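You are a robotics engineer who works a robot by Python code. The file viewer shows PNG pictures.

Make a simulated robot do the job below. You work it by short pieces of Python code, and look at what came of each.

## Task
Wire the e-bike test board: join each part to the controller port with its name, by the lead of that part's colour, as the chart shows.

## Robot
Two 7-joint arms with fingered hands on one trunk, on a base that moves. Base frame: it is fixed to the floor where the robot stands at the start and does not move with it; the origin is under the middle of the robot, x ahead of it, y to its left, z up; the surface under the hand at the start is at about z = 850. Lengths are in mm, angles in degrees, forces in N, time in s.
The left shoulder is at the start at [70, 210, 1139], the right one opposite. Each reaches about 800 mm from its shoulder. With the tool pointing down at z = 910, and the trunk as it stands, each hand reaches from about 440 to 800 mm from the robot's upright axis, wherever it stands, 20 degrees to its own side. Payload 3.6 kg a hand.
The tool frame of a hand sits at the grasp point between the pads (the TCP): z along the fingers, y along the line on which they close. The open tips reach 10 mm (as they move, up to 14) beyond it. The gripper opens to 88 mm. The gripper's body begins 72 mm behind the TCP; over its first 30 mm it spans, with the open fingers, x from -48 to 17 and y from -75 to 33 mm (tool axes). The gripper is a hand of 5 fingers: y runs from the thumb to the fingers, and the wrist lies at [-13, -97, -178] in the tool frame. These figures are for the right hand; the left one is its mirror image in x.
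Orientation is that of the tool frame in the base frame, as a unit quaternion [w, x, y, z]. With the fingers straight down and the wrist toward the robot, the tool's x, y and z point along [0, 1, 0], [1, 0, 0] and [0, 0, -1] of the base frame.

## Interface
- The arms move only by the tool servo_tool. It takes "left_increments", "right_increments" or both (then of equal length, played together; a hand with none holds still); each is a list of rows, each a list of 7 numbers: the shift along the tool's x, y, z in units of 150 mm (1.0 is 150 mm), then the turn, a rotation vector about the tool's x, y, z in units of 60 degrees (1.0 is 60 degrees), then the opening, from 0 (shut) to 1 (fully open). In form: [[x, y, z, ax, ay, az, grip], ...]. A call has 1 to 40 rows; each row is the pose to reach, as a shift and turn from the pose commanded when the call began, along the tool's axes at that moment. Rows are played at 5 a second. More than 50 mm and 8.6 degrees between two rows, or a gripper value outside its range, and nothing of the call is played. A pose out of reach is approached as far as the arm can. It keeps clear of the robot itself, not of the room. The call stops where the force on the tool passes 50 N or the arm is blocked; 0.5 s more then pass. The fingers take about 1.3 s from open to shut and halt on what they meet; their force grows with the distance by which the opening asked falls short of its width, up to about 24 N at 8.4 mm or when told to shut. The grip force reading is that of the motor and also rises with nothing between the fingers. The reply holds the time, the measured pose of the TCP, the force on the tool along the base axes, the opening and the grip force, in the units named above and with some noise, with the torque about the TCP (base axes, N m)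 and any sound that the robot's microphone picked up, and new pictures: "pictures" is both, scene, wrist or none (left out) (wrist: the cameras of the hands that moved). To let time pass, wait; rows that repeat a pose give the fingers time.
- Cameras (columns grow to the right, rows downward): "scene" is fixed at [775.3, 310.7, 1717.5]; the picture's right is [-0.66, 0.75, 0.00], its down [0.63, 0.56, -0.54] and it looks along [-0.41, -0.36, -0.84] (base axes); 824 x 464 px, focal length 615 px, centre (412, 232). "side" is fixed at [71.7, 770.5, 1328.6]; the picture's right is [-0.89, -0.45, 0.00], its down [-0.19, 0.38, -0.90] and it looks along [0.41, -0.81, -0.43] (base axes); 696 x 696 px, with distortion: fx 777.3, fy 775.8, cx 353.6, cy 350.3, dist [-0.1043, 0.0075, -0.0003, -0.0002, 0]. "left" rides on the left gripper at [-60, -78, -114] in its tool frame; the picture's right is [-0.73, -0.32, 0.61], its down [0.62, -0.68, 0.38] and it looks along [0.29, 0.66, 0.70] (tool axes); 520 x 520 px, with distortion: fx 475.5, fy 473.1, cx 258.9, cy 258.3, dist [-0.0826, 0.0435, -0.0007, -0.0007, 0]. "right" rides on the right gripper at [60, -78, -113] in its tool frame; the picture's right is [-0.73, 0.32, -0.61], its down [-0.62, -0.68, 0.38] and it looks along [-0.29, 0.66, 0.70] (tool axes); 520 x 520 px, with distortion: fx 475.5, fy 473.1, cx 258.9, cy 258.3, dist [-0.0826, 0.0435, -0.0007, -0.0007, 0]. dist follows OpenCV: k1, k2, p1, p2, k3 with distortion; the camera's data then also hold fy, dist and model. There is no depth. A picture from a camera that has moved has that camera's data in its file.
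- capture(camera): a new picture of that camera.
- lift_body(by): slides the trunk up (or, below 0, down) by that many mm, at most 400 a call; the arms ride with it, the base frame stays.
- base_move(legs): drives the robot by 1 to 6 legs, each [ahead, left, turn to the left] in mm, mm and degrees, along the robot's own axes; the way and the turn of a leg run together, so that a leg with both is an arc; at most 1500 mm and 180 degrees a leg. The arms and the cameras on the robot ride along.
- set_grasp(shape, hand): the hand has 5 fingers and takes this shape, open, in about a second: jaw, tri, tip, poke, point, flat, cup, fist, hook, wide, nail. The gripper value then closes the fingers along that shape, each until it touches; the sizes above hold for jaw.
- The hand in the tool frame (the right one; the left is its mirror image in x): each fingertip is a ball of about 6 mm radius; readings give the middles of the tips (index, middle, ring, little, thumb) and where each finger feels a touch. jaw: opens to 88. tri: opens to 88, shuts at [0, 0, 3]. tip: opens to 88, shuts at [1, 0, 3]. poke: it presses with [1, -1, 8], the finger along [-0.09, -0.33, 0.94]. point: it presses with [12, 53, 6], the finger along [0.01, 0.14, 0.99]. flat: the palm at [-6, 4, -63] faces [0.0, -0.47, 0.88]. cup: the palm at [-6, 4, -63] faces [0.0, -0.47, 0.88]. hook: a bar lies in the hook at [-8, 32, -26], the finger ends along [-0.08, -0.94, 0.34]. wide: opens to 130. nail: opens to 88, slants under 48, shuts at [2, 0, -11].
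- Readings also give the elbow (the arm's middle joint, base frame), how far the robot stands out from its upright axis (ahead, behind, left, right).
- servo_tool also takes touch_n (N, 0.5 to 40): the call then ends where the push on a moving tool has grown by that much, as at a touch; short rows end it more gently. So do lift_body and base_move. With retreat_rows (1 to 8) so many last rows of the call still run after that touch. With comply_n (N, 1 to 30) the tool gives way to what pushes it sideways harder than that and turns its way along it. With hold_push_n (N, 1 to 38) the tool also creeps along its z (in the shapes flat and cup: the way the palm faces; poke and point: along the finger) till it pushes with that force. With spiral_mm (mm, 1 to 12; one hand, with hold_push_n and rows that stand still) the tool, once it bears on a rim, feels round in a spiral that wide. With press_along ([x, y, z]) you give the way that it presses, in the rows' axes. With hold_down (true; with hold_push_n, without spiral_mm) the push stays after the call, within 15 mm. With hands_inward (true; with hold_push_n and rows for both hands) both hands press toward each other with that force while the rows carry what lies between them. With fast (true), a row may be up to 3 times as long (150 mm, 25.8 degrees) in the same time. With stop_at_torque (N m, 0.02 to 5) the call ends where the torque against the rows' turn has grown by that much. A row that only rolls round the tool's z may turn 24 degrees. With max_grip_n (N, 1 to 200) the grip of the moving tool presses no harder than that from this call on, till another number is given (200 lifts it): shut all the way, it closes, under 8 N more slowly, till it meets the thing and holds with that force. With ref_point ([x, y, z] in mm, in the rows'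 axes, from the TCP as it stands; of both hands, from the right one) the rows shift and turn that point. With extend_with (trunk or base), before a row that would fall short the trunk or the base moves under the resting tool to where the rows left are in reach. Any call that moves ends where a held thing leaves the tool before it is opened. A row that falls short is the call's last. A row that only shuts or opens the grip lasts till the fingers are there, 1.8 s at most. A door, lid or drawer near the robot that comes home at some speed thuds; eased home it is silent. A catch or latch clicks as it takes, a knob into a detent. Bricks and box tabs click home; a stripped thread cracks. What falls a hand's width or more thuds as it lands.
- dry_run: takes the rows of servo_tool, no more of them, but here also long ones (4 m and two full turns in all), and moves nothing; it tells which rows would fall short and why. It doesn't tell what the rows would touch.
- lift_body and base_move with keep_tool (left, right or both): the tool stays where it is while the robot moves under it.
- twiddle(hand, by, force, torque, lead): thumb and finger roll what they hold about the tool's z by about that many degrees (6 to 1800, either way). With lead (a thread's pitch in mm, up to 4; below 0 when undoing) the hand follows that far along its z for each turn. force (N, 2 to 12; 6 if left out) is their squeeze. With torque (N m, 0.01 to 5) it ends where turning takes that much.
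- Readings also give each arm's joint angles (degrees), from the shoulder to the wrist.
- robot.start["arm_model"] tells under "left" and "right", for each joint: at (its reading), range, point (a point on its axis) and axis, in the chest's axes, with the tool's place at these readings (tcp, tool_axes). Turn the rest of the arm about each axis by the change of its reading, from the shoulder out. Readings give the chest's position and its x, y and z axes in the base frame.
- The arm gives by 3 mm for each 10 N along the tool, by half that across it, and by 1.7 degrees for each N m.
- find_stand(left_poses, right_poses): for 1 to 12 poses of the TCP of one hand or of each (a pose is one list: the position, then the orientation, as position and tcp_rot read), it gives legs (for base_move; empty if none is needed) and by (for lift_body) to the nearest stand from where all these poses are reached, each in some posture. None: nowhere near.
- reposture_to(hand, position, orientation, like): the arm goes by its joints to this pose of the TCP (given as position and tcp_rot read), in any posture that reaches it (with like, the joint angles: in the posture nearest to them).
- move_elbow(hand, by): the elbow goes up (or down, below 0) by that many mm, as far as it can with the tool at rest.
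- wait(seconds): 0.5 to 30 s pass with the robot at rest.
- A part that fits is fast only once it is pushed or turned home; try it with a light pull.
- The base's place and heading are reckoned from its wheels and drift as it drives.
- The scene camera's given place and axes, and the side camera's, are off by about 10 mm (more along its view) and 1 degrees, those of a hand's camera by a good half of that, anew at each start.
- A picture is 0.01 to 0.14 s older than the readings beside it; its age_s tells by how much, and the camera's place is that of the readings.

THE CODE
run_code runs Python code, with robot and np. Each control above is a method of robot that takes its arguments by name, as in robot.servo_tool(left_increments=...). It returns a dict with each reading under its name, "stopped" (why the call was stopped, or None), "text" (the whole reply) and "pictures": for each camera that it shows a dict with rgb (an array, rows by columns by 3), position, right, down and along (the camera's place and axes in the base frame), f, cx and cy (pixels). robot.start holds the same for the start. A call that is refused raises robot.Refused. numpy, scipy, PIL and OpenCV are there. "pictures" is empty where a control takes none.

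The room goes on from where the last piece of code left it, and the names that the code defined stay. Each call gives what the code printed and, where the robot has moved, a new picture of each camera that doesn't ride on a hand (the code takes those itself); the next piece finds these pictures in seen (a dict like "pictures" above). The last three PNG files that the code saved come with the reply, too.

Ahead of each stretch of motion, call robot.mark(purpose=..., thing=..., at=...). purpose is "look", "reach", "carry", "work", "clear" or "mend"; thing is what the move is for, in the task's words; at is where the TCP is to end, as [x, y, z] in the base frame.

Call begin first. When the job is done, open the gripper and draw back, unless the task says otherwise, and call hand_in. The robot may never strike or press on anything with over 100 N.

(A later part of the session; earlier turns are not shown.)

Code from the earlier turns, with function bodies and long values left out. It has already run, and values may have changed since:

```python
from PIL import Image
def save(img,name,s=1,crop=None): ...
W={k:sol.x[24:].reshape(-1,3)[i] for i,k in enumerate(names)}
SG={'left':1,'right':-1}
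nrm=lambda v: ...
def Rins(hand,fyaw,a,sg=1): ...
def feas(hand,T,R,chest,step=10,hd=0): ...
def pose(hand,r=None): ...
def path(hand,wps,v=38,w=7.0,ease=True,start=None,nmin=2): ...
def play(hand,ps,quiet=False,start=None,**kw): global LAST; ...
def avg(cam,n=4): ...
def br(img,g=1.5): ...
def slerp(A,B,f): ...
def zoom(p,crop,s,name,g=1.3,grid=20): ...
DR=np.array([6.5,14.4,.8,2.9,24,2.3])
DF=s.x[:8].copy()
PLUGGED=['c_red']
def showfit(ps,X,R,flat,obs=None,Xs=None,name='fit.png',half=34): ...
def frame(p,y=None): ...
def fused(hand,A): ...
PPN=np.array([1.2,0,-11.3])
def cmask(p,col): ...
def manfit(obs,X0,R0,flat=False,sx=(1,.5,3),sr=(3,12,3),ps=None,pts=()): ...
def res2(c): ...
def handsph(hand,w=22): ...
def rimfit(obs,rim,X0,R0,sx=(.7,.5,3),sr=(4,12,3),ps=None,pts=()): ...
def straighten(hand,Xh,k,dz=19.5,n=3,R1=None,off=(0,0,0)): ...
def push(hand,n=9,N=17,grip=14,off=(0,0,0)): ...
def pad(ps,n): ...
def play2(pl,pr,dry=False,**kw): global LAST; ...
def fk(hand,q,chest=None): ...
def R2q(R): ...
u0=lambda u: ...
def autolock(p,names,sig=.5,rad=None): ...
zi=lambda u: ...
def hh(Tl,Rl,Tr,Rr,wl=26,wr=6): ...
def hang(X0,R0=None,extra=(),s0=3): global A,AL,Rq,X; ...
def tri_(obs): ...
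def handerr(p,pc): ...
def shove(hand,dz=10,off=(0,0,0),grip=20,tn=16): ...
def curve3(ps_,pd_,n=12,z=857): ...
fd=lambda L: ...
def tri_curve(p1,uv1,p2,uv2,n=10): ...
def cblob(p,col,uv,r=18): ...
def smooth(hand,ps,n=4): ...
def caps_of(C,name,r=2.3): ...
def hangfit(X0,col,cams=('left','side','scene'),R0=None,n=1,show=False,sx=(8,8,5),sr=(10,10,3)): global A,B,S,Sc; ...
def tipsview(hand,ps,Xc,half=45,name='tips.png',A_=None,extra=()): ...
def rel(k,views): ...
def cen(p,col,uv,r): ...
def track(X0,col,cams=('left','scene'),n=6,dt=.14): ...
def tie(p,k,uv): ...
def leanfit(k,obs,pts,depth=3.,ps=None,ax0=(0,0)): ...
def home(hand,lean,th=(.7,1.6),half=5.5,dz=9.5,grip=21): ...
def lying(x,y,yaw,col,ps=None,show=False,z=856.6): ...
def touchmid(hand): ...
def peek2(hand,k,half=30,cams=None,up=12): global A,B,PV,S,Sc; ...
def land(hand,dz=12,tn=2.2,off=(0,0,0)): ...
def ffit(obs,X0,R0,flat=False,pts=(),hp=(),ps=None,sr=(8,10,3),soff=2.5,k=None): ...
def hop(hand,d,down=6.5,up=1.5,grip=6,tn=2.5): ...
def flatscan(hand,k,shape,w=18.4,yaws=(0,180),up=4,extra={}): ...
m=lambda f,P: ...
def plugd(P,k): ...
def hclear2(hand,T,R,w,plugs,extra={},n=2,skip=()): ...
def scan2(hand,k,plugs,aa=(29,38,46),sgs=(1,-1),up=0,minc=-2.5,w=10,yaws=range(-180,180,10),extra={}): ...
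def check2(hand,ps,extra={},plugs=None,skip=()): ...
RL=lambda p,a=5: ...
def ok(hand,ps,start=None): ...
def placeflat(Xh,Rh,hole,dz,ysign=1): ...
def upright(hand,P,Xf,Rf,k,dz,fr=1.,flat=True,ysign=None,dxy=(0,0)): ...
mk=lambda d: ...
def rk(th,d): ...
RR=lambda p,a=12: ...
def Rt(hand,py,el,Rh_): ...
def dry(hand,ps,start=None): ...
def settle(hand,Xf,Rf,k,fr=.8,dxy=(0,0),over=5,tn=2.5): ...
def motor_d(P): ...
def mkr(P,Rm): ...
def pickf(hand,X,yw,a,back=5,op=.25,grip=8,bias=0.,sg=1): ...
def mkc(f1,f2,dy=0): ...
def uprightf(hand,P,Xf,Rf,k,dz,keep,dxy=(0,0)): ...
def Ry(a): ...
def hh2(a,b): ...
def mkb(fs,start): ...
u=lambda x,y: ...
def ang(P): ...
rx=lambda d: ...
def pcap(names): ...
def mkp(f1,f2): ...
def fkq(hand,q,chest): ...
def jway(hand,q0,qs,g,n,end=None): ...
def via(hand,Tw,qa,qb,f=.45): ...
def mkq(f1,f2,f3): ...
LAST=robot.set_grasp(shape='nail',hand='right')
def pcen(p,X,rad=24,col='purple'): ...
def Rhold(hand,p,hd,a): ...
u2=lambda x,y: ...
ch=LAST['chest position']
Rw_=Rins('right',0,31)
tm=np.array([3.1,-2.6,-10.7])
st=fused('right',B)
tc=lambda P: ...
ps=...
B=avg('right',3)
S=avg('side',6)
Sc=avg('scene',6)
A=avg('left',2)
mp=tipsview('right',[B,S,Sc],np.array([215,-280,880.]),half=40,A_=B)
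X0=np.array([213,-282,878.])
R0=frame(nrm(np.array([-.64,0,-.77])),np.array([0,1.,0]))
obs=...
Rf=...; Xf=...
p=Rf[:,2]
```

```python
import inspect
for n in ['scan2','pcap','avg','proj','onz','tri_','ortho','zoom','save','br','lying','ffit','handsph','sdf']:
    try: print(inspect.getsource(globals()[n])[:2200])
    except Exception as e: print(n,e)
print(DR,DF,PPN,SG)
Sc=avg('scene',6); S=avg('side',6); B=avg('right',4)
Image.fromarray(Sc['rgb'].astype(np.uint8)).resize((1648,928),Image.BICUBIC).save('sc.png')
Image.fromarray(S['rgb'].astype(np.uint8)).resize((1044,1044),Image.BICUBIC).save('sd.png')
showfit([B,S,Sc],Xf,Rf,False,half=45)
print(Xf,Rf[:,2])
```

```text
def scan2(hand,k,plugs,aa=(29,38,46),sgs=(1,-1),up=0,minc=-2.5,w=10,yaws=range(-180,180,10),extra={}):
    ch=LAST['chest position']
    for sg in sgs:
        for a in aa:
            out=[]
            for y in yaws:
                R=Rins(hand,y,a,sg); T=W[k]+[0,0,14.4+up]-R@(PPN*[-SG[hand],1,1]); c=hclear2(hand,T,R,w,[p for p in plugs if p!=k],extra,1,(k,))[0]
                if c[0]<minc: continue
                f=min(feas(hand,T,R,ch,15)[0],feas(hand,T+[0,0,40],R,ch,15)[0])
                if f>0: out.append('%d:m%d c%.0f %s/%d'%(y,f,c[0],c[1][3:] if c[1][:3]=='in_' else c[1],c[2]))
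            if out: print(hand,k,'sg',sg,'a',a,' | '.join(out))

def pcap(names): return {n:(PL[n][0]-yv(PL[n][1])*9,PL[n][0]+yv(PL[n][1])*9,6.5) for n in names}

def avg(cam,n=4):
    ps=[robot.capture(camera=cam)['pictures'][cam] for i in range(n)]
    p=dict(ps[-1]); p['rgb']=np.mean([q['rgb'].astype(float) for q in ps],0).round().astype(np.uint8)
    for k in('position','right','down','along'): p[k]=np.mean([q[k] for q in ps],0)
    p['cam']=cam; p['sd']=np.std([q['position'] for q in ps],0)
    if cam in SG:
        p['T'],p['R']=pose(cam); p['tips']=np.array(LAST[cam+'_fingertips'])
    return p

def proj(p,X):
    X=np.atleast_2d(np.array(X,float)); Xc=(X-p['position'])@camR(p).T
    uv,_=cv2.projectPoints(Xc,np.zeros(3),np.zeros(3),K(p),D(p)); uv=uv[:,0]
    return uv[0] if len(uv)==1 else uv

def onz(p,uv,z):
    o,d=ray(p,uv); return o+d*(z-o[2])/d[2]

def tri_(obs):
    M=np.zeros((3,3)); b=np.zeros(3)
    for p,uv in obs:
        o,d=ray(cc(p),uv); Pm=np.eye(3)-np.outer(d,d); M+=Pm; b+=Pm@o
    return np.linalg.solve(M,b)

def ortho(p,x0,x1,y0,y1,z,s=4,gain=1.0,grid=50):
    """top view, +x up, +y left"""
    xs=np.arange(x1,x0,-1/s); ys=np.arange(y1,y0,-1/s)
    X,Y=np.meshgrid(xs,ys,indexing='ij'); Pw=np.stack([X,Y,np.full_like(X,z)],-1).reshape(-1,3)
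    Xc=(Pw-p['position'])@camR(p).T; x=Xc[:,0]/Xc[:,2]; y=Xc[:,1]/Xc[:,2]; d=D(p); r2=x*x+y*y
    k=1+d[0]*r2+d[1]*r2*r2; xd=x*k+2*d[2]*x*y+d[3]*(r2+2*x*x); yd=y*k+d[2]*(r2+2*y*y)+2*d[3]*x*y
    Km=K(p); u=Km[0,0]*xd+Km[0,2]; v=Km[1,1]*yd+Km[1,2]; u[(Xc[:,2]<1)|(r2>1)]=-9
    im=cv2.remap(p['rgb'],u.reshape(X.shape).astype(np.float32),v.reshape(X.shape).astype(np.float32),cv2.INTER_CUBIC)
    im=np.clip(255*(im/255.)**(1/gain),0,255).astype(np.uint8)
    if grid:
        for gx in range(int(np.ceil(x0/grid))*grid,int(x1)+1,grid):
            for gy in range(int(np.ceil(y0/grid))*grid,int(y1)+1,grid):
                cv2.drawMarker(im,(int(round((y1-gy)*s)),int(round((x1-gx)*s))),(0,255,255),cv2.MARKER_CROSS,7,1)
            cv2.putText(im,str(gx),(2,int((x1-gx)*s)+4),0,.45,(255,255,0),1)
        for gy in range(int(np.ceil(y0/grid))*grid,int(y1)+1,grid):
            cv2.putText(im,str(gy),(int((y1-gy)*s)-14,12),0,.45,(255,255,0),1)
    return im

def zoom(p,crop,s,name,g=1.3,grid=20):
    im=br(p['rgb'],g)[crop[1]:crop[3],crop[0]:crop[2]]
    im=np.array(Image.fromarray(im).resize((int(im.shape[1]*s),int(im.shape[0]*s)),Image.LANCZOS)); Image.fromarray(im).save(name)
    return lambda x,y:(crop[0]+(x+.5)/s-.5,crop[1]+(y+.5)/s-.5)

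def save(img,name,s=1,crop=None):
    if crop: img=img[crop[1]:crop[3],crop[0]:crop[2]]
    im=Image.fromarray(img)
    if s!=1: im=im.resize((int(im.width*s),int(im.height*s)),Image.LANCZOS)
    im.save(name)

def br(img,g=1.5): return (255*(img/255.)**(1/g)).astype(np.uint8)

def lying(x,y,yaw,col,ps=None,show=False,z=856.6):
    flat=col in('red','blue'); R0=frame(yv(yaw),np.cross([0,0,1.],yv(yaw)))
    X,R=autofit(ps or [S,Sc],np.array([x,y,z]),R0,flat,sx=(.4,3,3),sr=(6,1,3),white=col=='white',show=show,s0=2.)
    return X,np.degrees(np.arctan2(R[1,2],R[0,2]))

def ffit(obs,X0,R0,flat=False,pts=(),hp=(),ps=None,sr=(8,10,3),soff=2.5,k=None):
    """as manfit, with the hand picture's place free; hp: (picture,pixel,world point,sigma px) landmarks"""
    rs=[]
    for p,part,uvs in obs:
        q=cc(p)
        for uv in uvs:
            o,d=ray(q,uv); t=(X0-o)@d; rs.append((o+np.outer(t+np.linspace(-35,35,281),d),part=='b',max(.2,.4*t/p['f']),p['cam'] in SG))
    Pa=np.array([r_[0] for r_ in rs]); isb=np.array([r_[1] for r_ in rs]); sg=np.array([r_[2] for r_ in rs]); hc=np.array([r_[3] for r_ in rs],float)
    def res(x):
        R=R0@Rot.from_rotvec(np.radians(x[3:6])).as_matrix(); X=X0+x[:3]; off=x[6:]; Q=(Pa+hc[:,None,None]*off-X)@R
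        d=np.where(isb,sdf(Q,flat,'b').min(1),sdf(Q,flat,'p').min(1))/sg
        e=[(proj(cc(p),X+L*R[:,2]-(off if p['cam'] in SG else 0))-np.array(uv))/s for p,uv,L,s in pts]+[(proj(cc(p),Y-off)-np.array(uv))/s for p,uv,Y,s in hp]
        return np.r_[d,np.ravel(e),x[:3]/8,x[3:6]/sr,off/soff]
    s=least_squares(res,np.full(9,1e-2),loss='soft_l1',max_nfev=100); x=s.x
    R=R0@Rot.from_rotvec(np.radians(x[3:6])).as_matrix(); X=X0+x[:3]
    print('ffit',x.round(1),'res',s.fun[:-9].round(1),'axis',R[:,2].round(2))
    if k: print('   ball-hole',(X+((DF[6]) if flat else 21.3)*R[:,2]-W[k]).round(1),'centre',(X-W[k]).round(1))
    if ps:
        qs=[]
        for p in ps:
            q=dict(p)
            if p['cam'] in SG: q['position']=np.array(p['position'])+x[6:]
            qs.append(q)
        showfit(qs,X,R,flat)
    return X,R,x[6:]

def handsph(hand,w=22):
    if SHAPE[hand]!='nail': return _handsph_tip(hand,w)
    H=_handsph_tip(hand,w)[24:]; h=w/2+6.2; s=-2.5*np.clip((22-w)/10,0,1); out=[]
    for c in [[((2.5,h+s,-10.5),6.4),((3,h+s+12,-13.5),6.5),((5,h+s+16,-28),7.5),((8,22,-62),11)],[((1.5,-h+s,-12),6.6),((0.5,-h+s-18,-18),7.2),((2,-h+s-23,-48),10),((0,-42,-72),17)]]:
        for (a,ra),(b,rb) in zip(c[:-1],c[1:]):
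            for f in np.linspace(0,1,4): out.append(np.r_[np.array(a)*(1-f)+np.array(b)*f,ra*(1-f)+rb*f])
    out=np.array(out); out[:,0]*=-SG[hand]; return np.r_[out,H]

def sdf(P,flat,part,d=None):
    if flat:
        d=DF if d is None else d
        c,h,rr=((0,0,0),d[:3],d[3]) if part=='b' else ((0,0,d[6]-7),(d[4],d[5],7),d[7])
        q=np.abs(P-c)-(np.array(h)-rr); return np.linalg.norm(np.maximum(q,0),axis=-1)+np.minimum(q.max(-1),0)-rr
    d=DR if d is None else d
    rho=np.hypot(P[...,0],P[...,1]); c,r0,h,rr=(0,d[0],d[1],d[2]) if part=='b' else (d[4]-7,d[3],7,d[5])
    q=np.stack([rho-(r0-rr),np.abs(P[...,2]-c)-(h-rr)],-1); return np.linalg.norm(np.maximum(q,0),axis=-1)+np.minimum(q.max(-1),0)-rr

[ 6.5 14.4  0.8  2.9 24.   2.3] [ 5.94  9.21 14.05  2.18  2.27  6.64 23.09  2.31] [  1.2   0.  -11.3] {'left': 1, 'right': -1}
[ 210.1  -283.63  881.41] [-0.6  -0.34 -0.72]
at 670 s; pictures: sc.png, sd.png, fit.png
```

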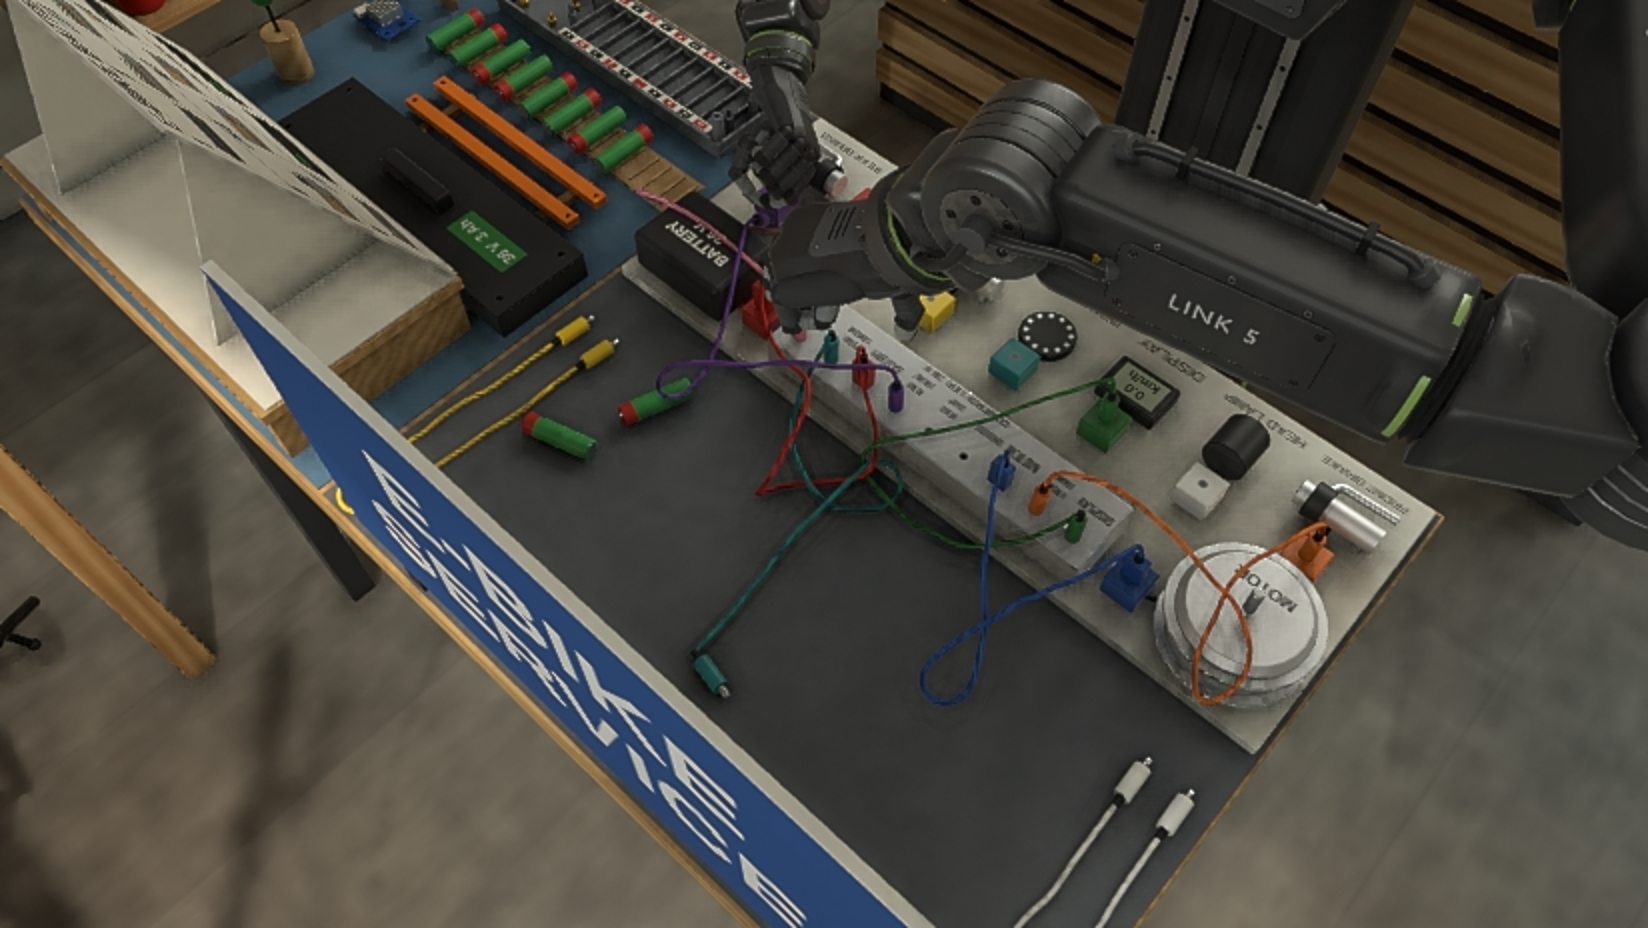

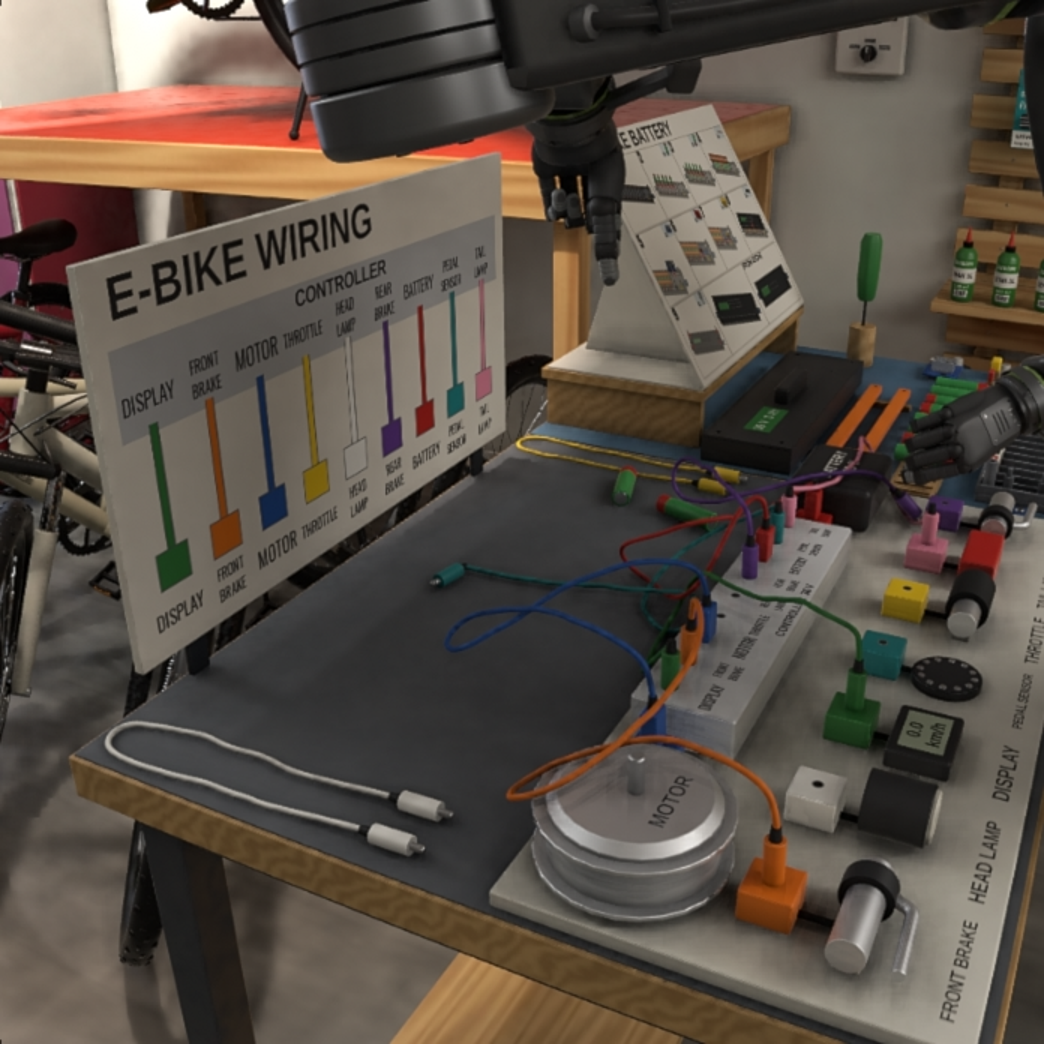

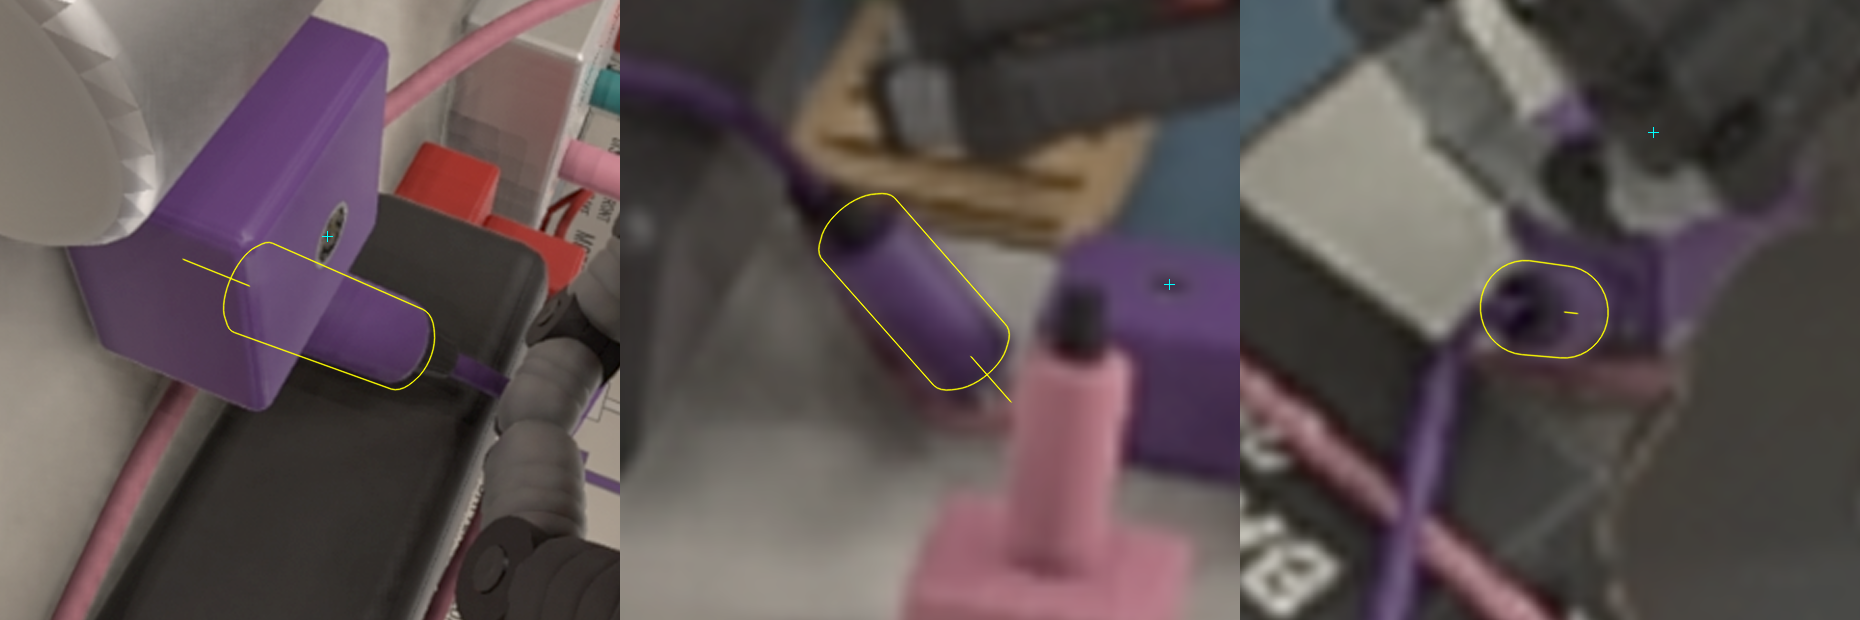

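```python
p=Rf[:,2].copy(); Xp2=Xf+[0.3,0,-1.2]
pinkc={'pk':(np.array([209,-330,866.]),np.array([209,-240,866.]),2.3)}
for hd in (20,25,30,35):
    for a in (15,20,25):
        Rg=Rhold('right',p,hd,a); Tg=Xp2-3.0*p-Rg@[2.0,-1,-11.3]
        print(hd,a,Rg[:,2].round(2),Rg[:,1].round(2),Tg.round(1),hclear2('right',Tg,Rg,21,PLUGGED,pinkc,3),hclear2('right',Tg,Rg,10,PLUGGED,pinkc,2),round(feas('right',Tg,Rg,ch,15)[0]))
print(pose('right'),LAST['right_fingertips'])
```

```text
20 15 [ 0.55  0.05 -0.84] [-0.34  0.93 -0.16] [ 219.6 -280.3  873.8] [(4.2, 'pk', 0), (7.5, 'batt', 51), (12.2, 'board', 0)] [(5.2, 'pk', 0), (7.5, 'batt', 51)] 33
20 20 [ 0.48  0.02 -0.88] [-0.34  0.93 -0.16] [ 218.9 -280.7  873.2] [(3.7, 'batt', 51), (4.2, 'pk', 0), (12.2, 'board', 0)] [(3.7, 'batt', 51), (5.2, 'pk', 0)] 32
20 25 [ 0.41 -0.01 -0.91] [-0.34  0.93 -0.16] [ 218.1 -281.   872.6] [(-0.2, 'batt', 51), (4.3, 'pk', 0), (12.2, 'p_purple', 0)] [(-0.2, 'batt', 51), (5.2, 'pk', 0)] 32
25 15 [ 0.5   0.16 -0.85] [-0.42  0.9  -0.08] [ 219.  -279.1  873.7] [(5.9, 'pk', 0), (6.5, 'batt', 15), (11.1, 'p_purple', 0)] [(6.0, 'pk', 0), (7.9, 'batt', 15)] 37
25 20 [ 0.44  0.12 -0.89] [-0.42  0.9  -0.08] [ 218.3 -279.5  873.1] [(5.8, 'batt', 51), (6.0, 'pk', 0), (11.0, 'p_purple', 0)] [(5.8, 'batt', 51), (6.0, 'pk', 0)] 36
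25 25 [ 0.37  0.09 -0.93] [-0.42  0.9  -0.08] [ 217.6 -279.9  872.6] [(2.0, 'batt', 51), (6.0, 'pk', 0), (10.9, 'p_purple', 0)] [(2.0, 'batt', 51), (6.0, 'pk', 0)] 35
30 15 [ 0.45  0.26 -0.85] [-0.5   0.87  0.  ] [ 218.3 -277.9  873.8] [(3.5, 'batt', 15), (7.7, 'pk', 0), (9.6, 'p_purple', 0)] [(5.2, 'batt', 15), (6.8, 'pk', 0)] 42
30 20 [ 0.38  0.22 -0.9 ] [-0.5   0.87  0.  ] [ 217.6 -278.3  873.1] [(3.0, 'batt', 15), (7.8, 'pk', 0), (9.6, 'p_purple', 0)] [(4.7, 'batt', 15), (6.9, 'pk', 0)] 40
30 25 [ 0.31  0.18 -0.93] [-0.5   0.87  0.  ] [ 216.9 -278.7  872.6] [(2.5, 'batt', 15), (7.8, 'pk', 0), (9.5, 'p_purple', 0)] [(4.1, 'batt', 53), (6.9, 'pk', 0)] 40
35 15 [ 0.39  0.36 -0.85] [-0.57  0.82  0.08] [ 217.5 -276.8  873.9] [(0.7, 'batt', 15), (8.2, 'p_purple', 0), (9.5, 'pk', 0)] [(2.6, 'batt', 15), (6.0, 'p_purple', 5)] 46
35 20 [ 0.32  0.32 -0.89] [-0.57  0.82  0.08] [ 216.8 -277.2  873.3] [(0.2, 'batt', 15), (8.1, 'p_purple', 0), (9.6, 'pk', 0)] [(2.1, 'batt', 15), (6.4, 'p_purple', 5)] 45
35 25 [ 0.26  0.28 -0.93] [-0.57  0.82  0.08] [ 216.1 -277.6  872.7] [(-0.3, 'batt', 15), (8.0, 'p_purple', 0), (9.6, 'pk', 0)] [(1.6, 'batt', 15), (6.9, 'p_purple', 5)] 43
(array([ 225.8, -287.1,  910.7]), array([[-0.5 ,  0.04,  0.86],
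       [ 0.02,  1.  , -0.03],
       [-0.87,  0.  , -0.5 ]])) [[3.7, 2.6, -9.4], [-6.9, -3.1, -44.6], [-21.0, -5.0, -50.8], [-30.7, -5.6, -56.0], [1.4, -5.8, -11.5]]
at 670 s; pictures: none, as the robot has not moved
```

```python
Rg=Rhold('right',p,23,18); Tg=Xp2-3.0*p-Rg@[2.0,-1,-11.3]
Tp=Tg-17*Rg[:,2]
st=fused('right',B)
ps=path('right',[(np.array([214,-284,903.]),slerp(st[1],Rg,.7),.25),(Tp,Rg,.25)],v=14,w=6,start=st)
for T_,R_,g_ in ps: print(T_.round(1),round(g_,2),hclear2('right',T_,R_,21,PLUGGED,{'plug':(Xp2-14*p,Xp2+14*p,6.5),'cord':(Xp2-14*p,np.array([240,-268,909.]),2.5)},2))
if ok('right',ps,st):
    robot.mark(purpose='mend',thing='purple lead plug that slipped',at=list(Tg))
    play('right',ps,start=st)
    B=avg('right',4); S=avg('side',6); Sc=avg('scene',6)
    mp=tipsview('right',[B,S,Sc],Xp2,half=40,A_=B,extra=[Xp2,Xp2-14.4*p]); print(LAST['right_fingertips'],fused('right',B)[0],Tp)
    showfit([B,S,Sc],Xp2,Rf,False,half=40)
```

```text
[ 224.2 -286.2  910.2] 0.03 [(12.0, 'cord', 0), (12.4, 'plug', 0)]
[ 221.7 -285.7  908.5] 0.08 [(11.9, 'plug', 0), (13.3, 'cord', 0)]
[ 219.2 -285.1  906.7] 0.14 [(11.9, 'plug', 0), (14.6, 'cord', 0)]
[ 216.8 -284.6  905. ] 0.19 [(12.4, 'plug', 0), (15.9, 'cord', 0)]
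[ 214.4 -284.   902.4] 0.24 [(12.7, 'plug', 0), (16.7, 'cord', 0)]
[ 212.5 -282.9  896.4] 0.25 [(11.5, 'plug', 0), (14.2, 'p_purple', 0)]
[ 211.2 -281.9  890.8] 0.25 [(10.0, 'p_purple', 0), (10.7, 'plug', 0)]
[ 210.6 -281.5  888.2] 0.25 [(8.3, 'p_purple', 0), (10.0, 'plug', 12)]
every row is in reach
t 672.9 right pos [209.3, -280.9, 887.7] F [0.0, -0.1, -1.0] M [0.05, 0.01, 0.0] w 21.1 gf 0.1 q [30.4, 81.2, -104.5, 113.1, -15.5, 7.6, -10.2] chest 1382.4 stopped None
   > right joints allow a turn about the tool's z of: [0.0, 0.0]
[[2.2, 16.7, -9.6], [-6.2, -3.6, -40.0], [-20.8, -5.7, -47.1], [-30.8, -7.4, -51.7], [1.6, -17.0, -11.7]] [ 209.94 -281.15  888.21] [ 210.63 -281.45  888.19]
at 673 s; pictures: scene, side, tips.png, fit.png
```

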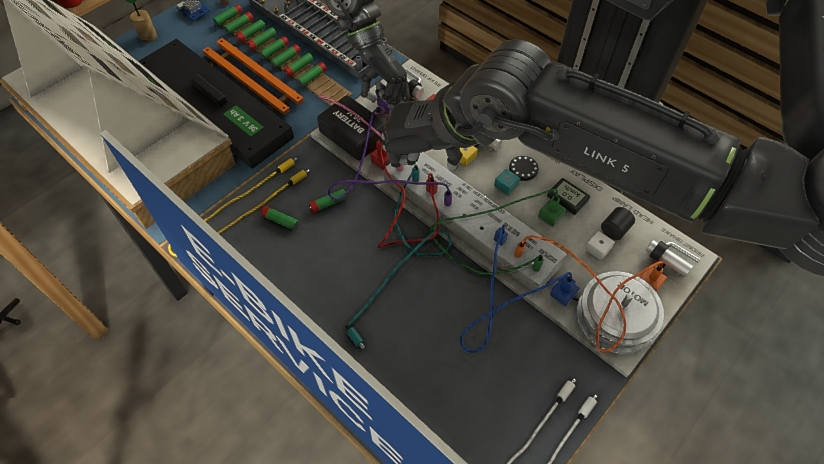

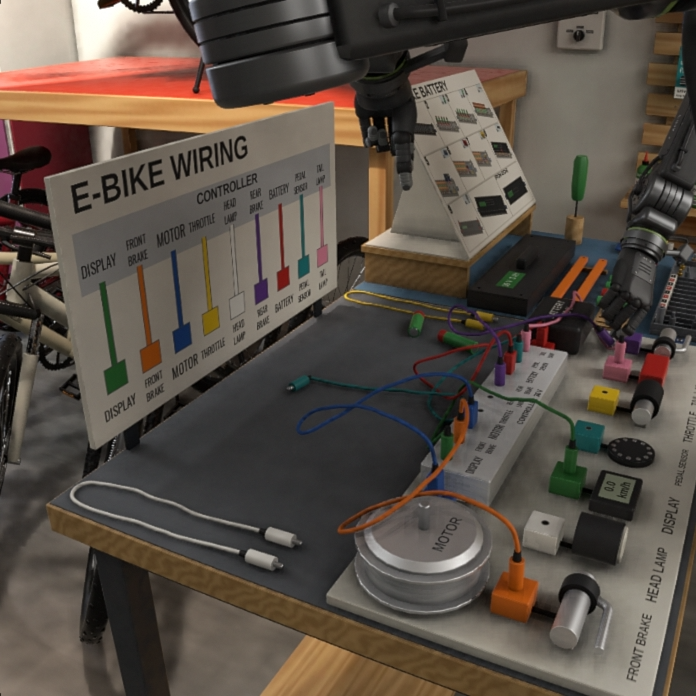

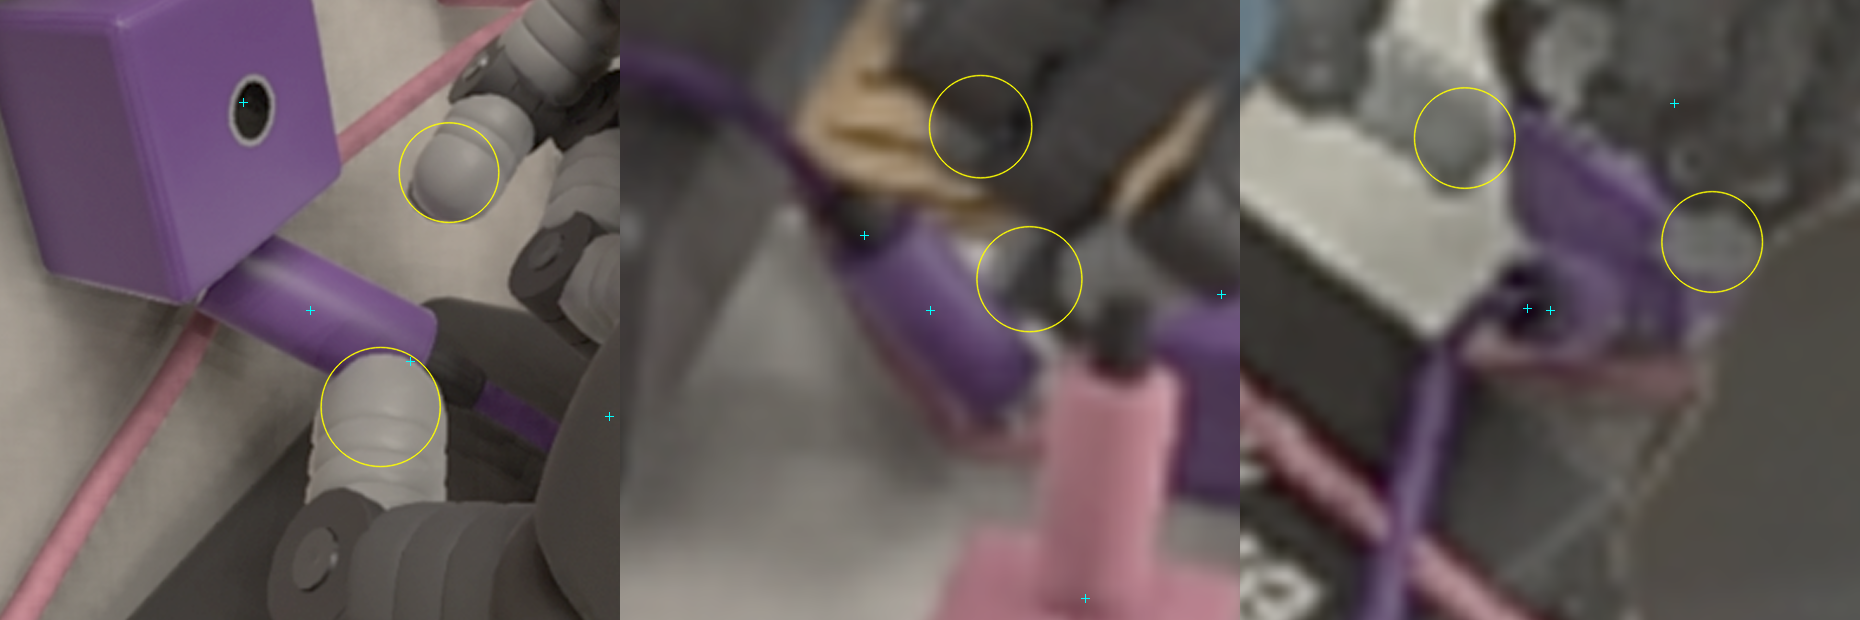

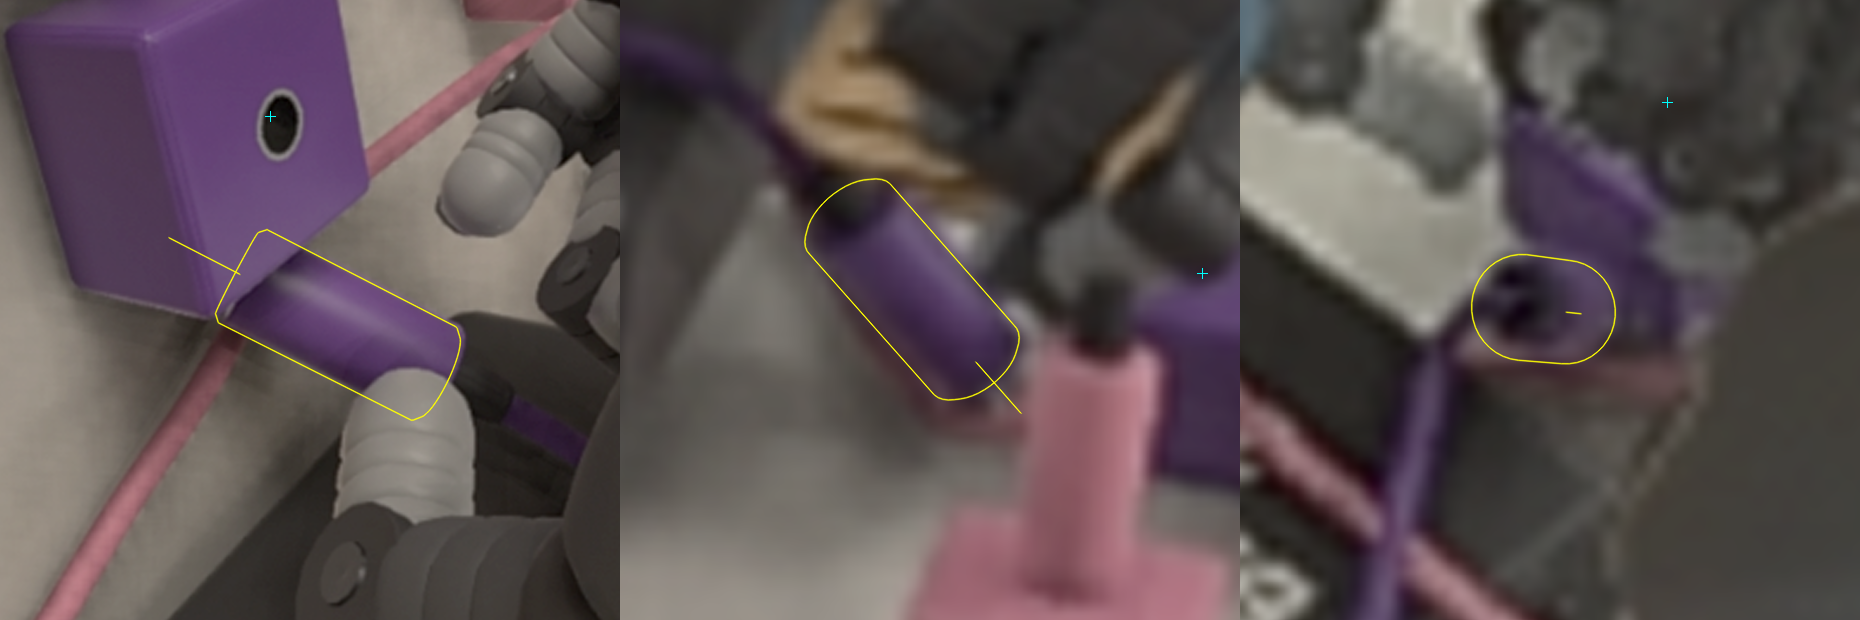

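```python
st=fused('right',B)
Tg2=Tg+0.5*Rg[:,2]
ps=path('right',[(Tg2,Rg,.25)],v=7,w=4,start=st)
if ok('right',ps,st):
    play('right',ps,start=st,touch_n=4)
    B=avg('right',4); S=avg('side',6); Sc=avg('scene',6)
    mp=tipsview('right',[B,S,Sc],Xp2,half=30,A_=B,extra=[Xp2,Xp2-14.4*p]); print(LAST['right_fingertips'],fused('right',B)[0],Tg2)
    T_,R_=fused('right',B); print('plug centre in tool',(R_.T@(Xp2-T_)).round(1),(R_.T@p).round(2))
    showfit([B,S,Sc],Xp2,Rf,False,half=30)
```

```text
every row is in reach
t 674.2 right pos [218.6, -279.2, 872.7] F [0.0, -0.6, 0.2] M [0.0, 0.02, 0.0] w 21.1 gf 0.1 q [30.5, 78.0, -104.3, 109.3, -15.4, 8.6, -9.8] chest 1382.4 stopped None
   > right joints allow a turn about the tool's z of: [0.0, 0.0]
[[2.2, 16.7, -9.6], [-6.2, -3.6, -40.0], [-20.8, -5.7, -47.1], [-30.8, -7.4, -51.7], [1.6, -17.0, -11.7]] [ 218.12 -279.21  873.08] [ 219.07 -279.76  872.95]
plug centre in tool [  4.4  -1.8 -10.4] [0.95 0.   0.31]
at 674 s; pictures: scene, side, tips.png, fit.png
```

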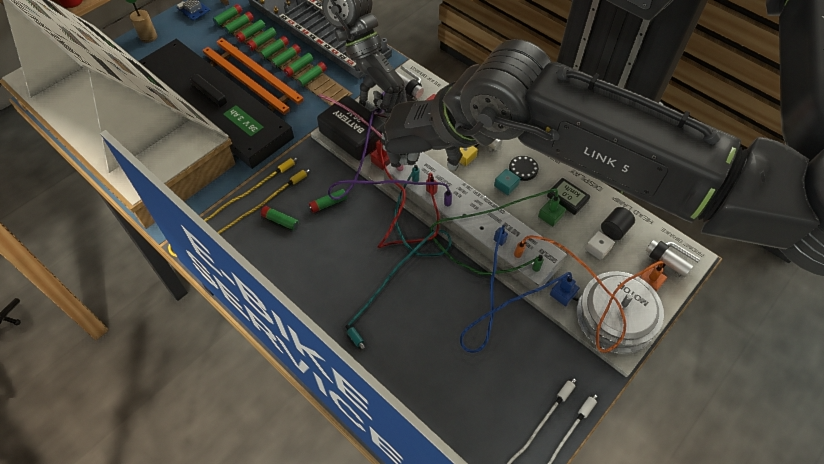

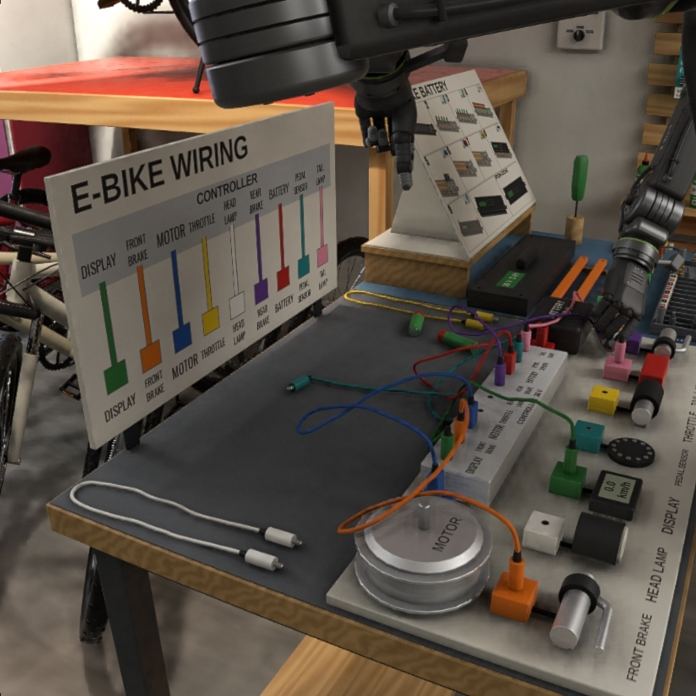

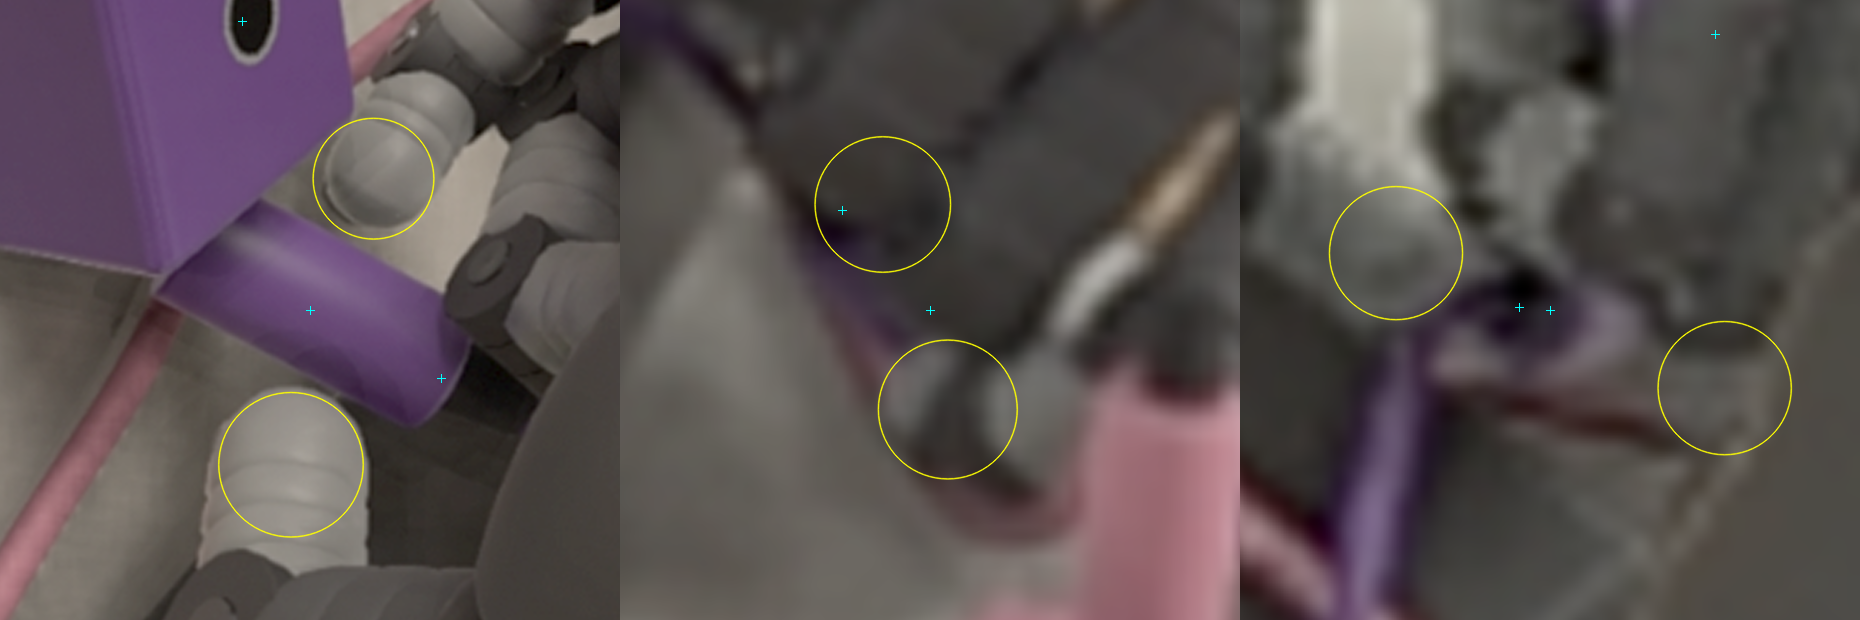

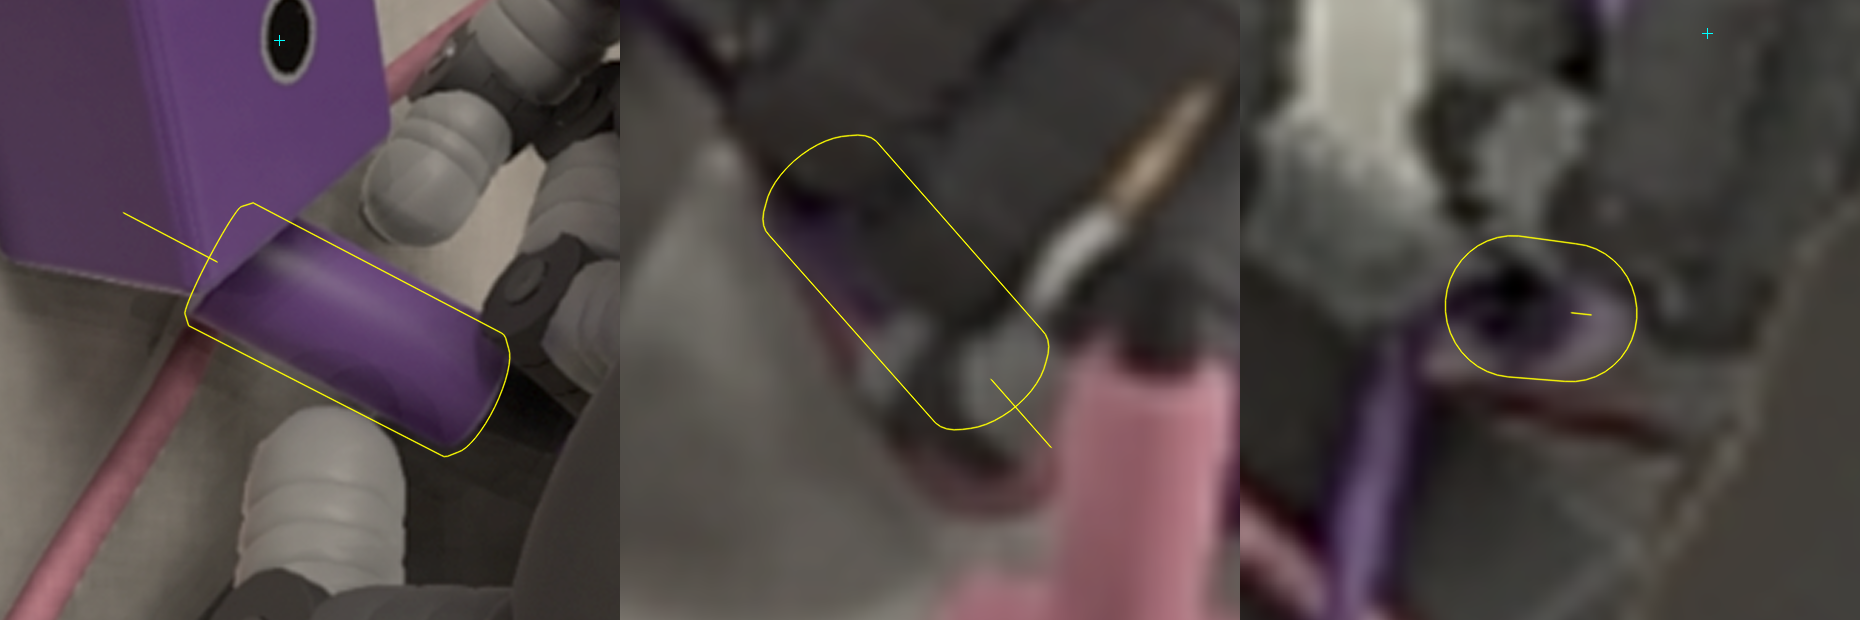

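```python
T_,R_=pose('right'); o=R_[:,1]*-0.5+R_[:,2]*.3
play('right',[(T_+o,R_,0)]*2,max_grip_n=6)
print(LAST['right_fingertips']); print([l for l in LAST['text'].split('\n') if 'touch' in l])
B=avg('right',4); S=avg('side',6); Sc=avg('scene',6)
mp=tipsview('right',[B,S,Sc],Xp2,half=30,A_=B,extra=[Xp2,Xp2-14.4*p])
```

```text
t 675.9 right pos [219.0, -279.5, 872.3] F [0.7, 0.7, -0.7] M [-0.02, 0.0, 0.0] w 7.3 gf 6.4 q [30.5, 78.0, -104.3, 109.2, -15.4, 8.6, -9.7] chest 1382.4 stopped None
   > right_touch: [[3.3, 4.5, -11.6], -, -, -, [2.0, -8.9, -12.1]]
   > right joints allow a turn about the tool's z of: [250.0, 0.0]
[[3.9, 7.5, -10.3], [-7.2, -2.6, -46.6], [-21.3, -6.5, -52.1], [-29.9, -7.1, -57.7], [2.0, -13.4, -12.0]]
['right_touch: [[3.3, 4.5, -11.6], -, -, -, [2.0, -8.9, -12.1]]']
at 676 s; pictures: scene, side, tips.png
```

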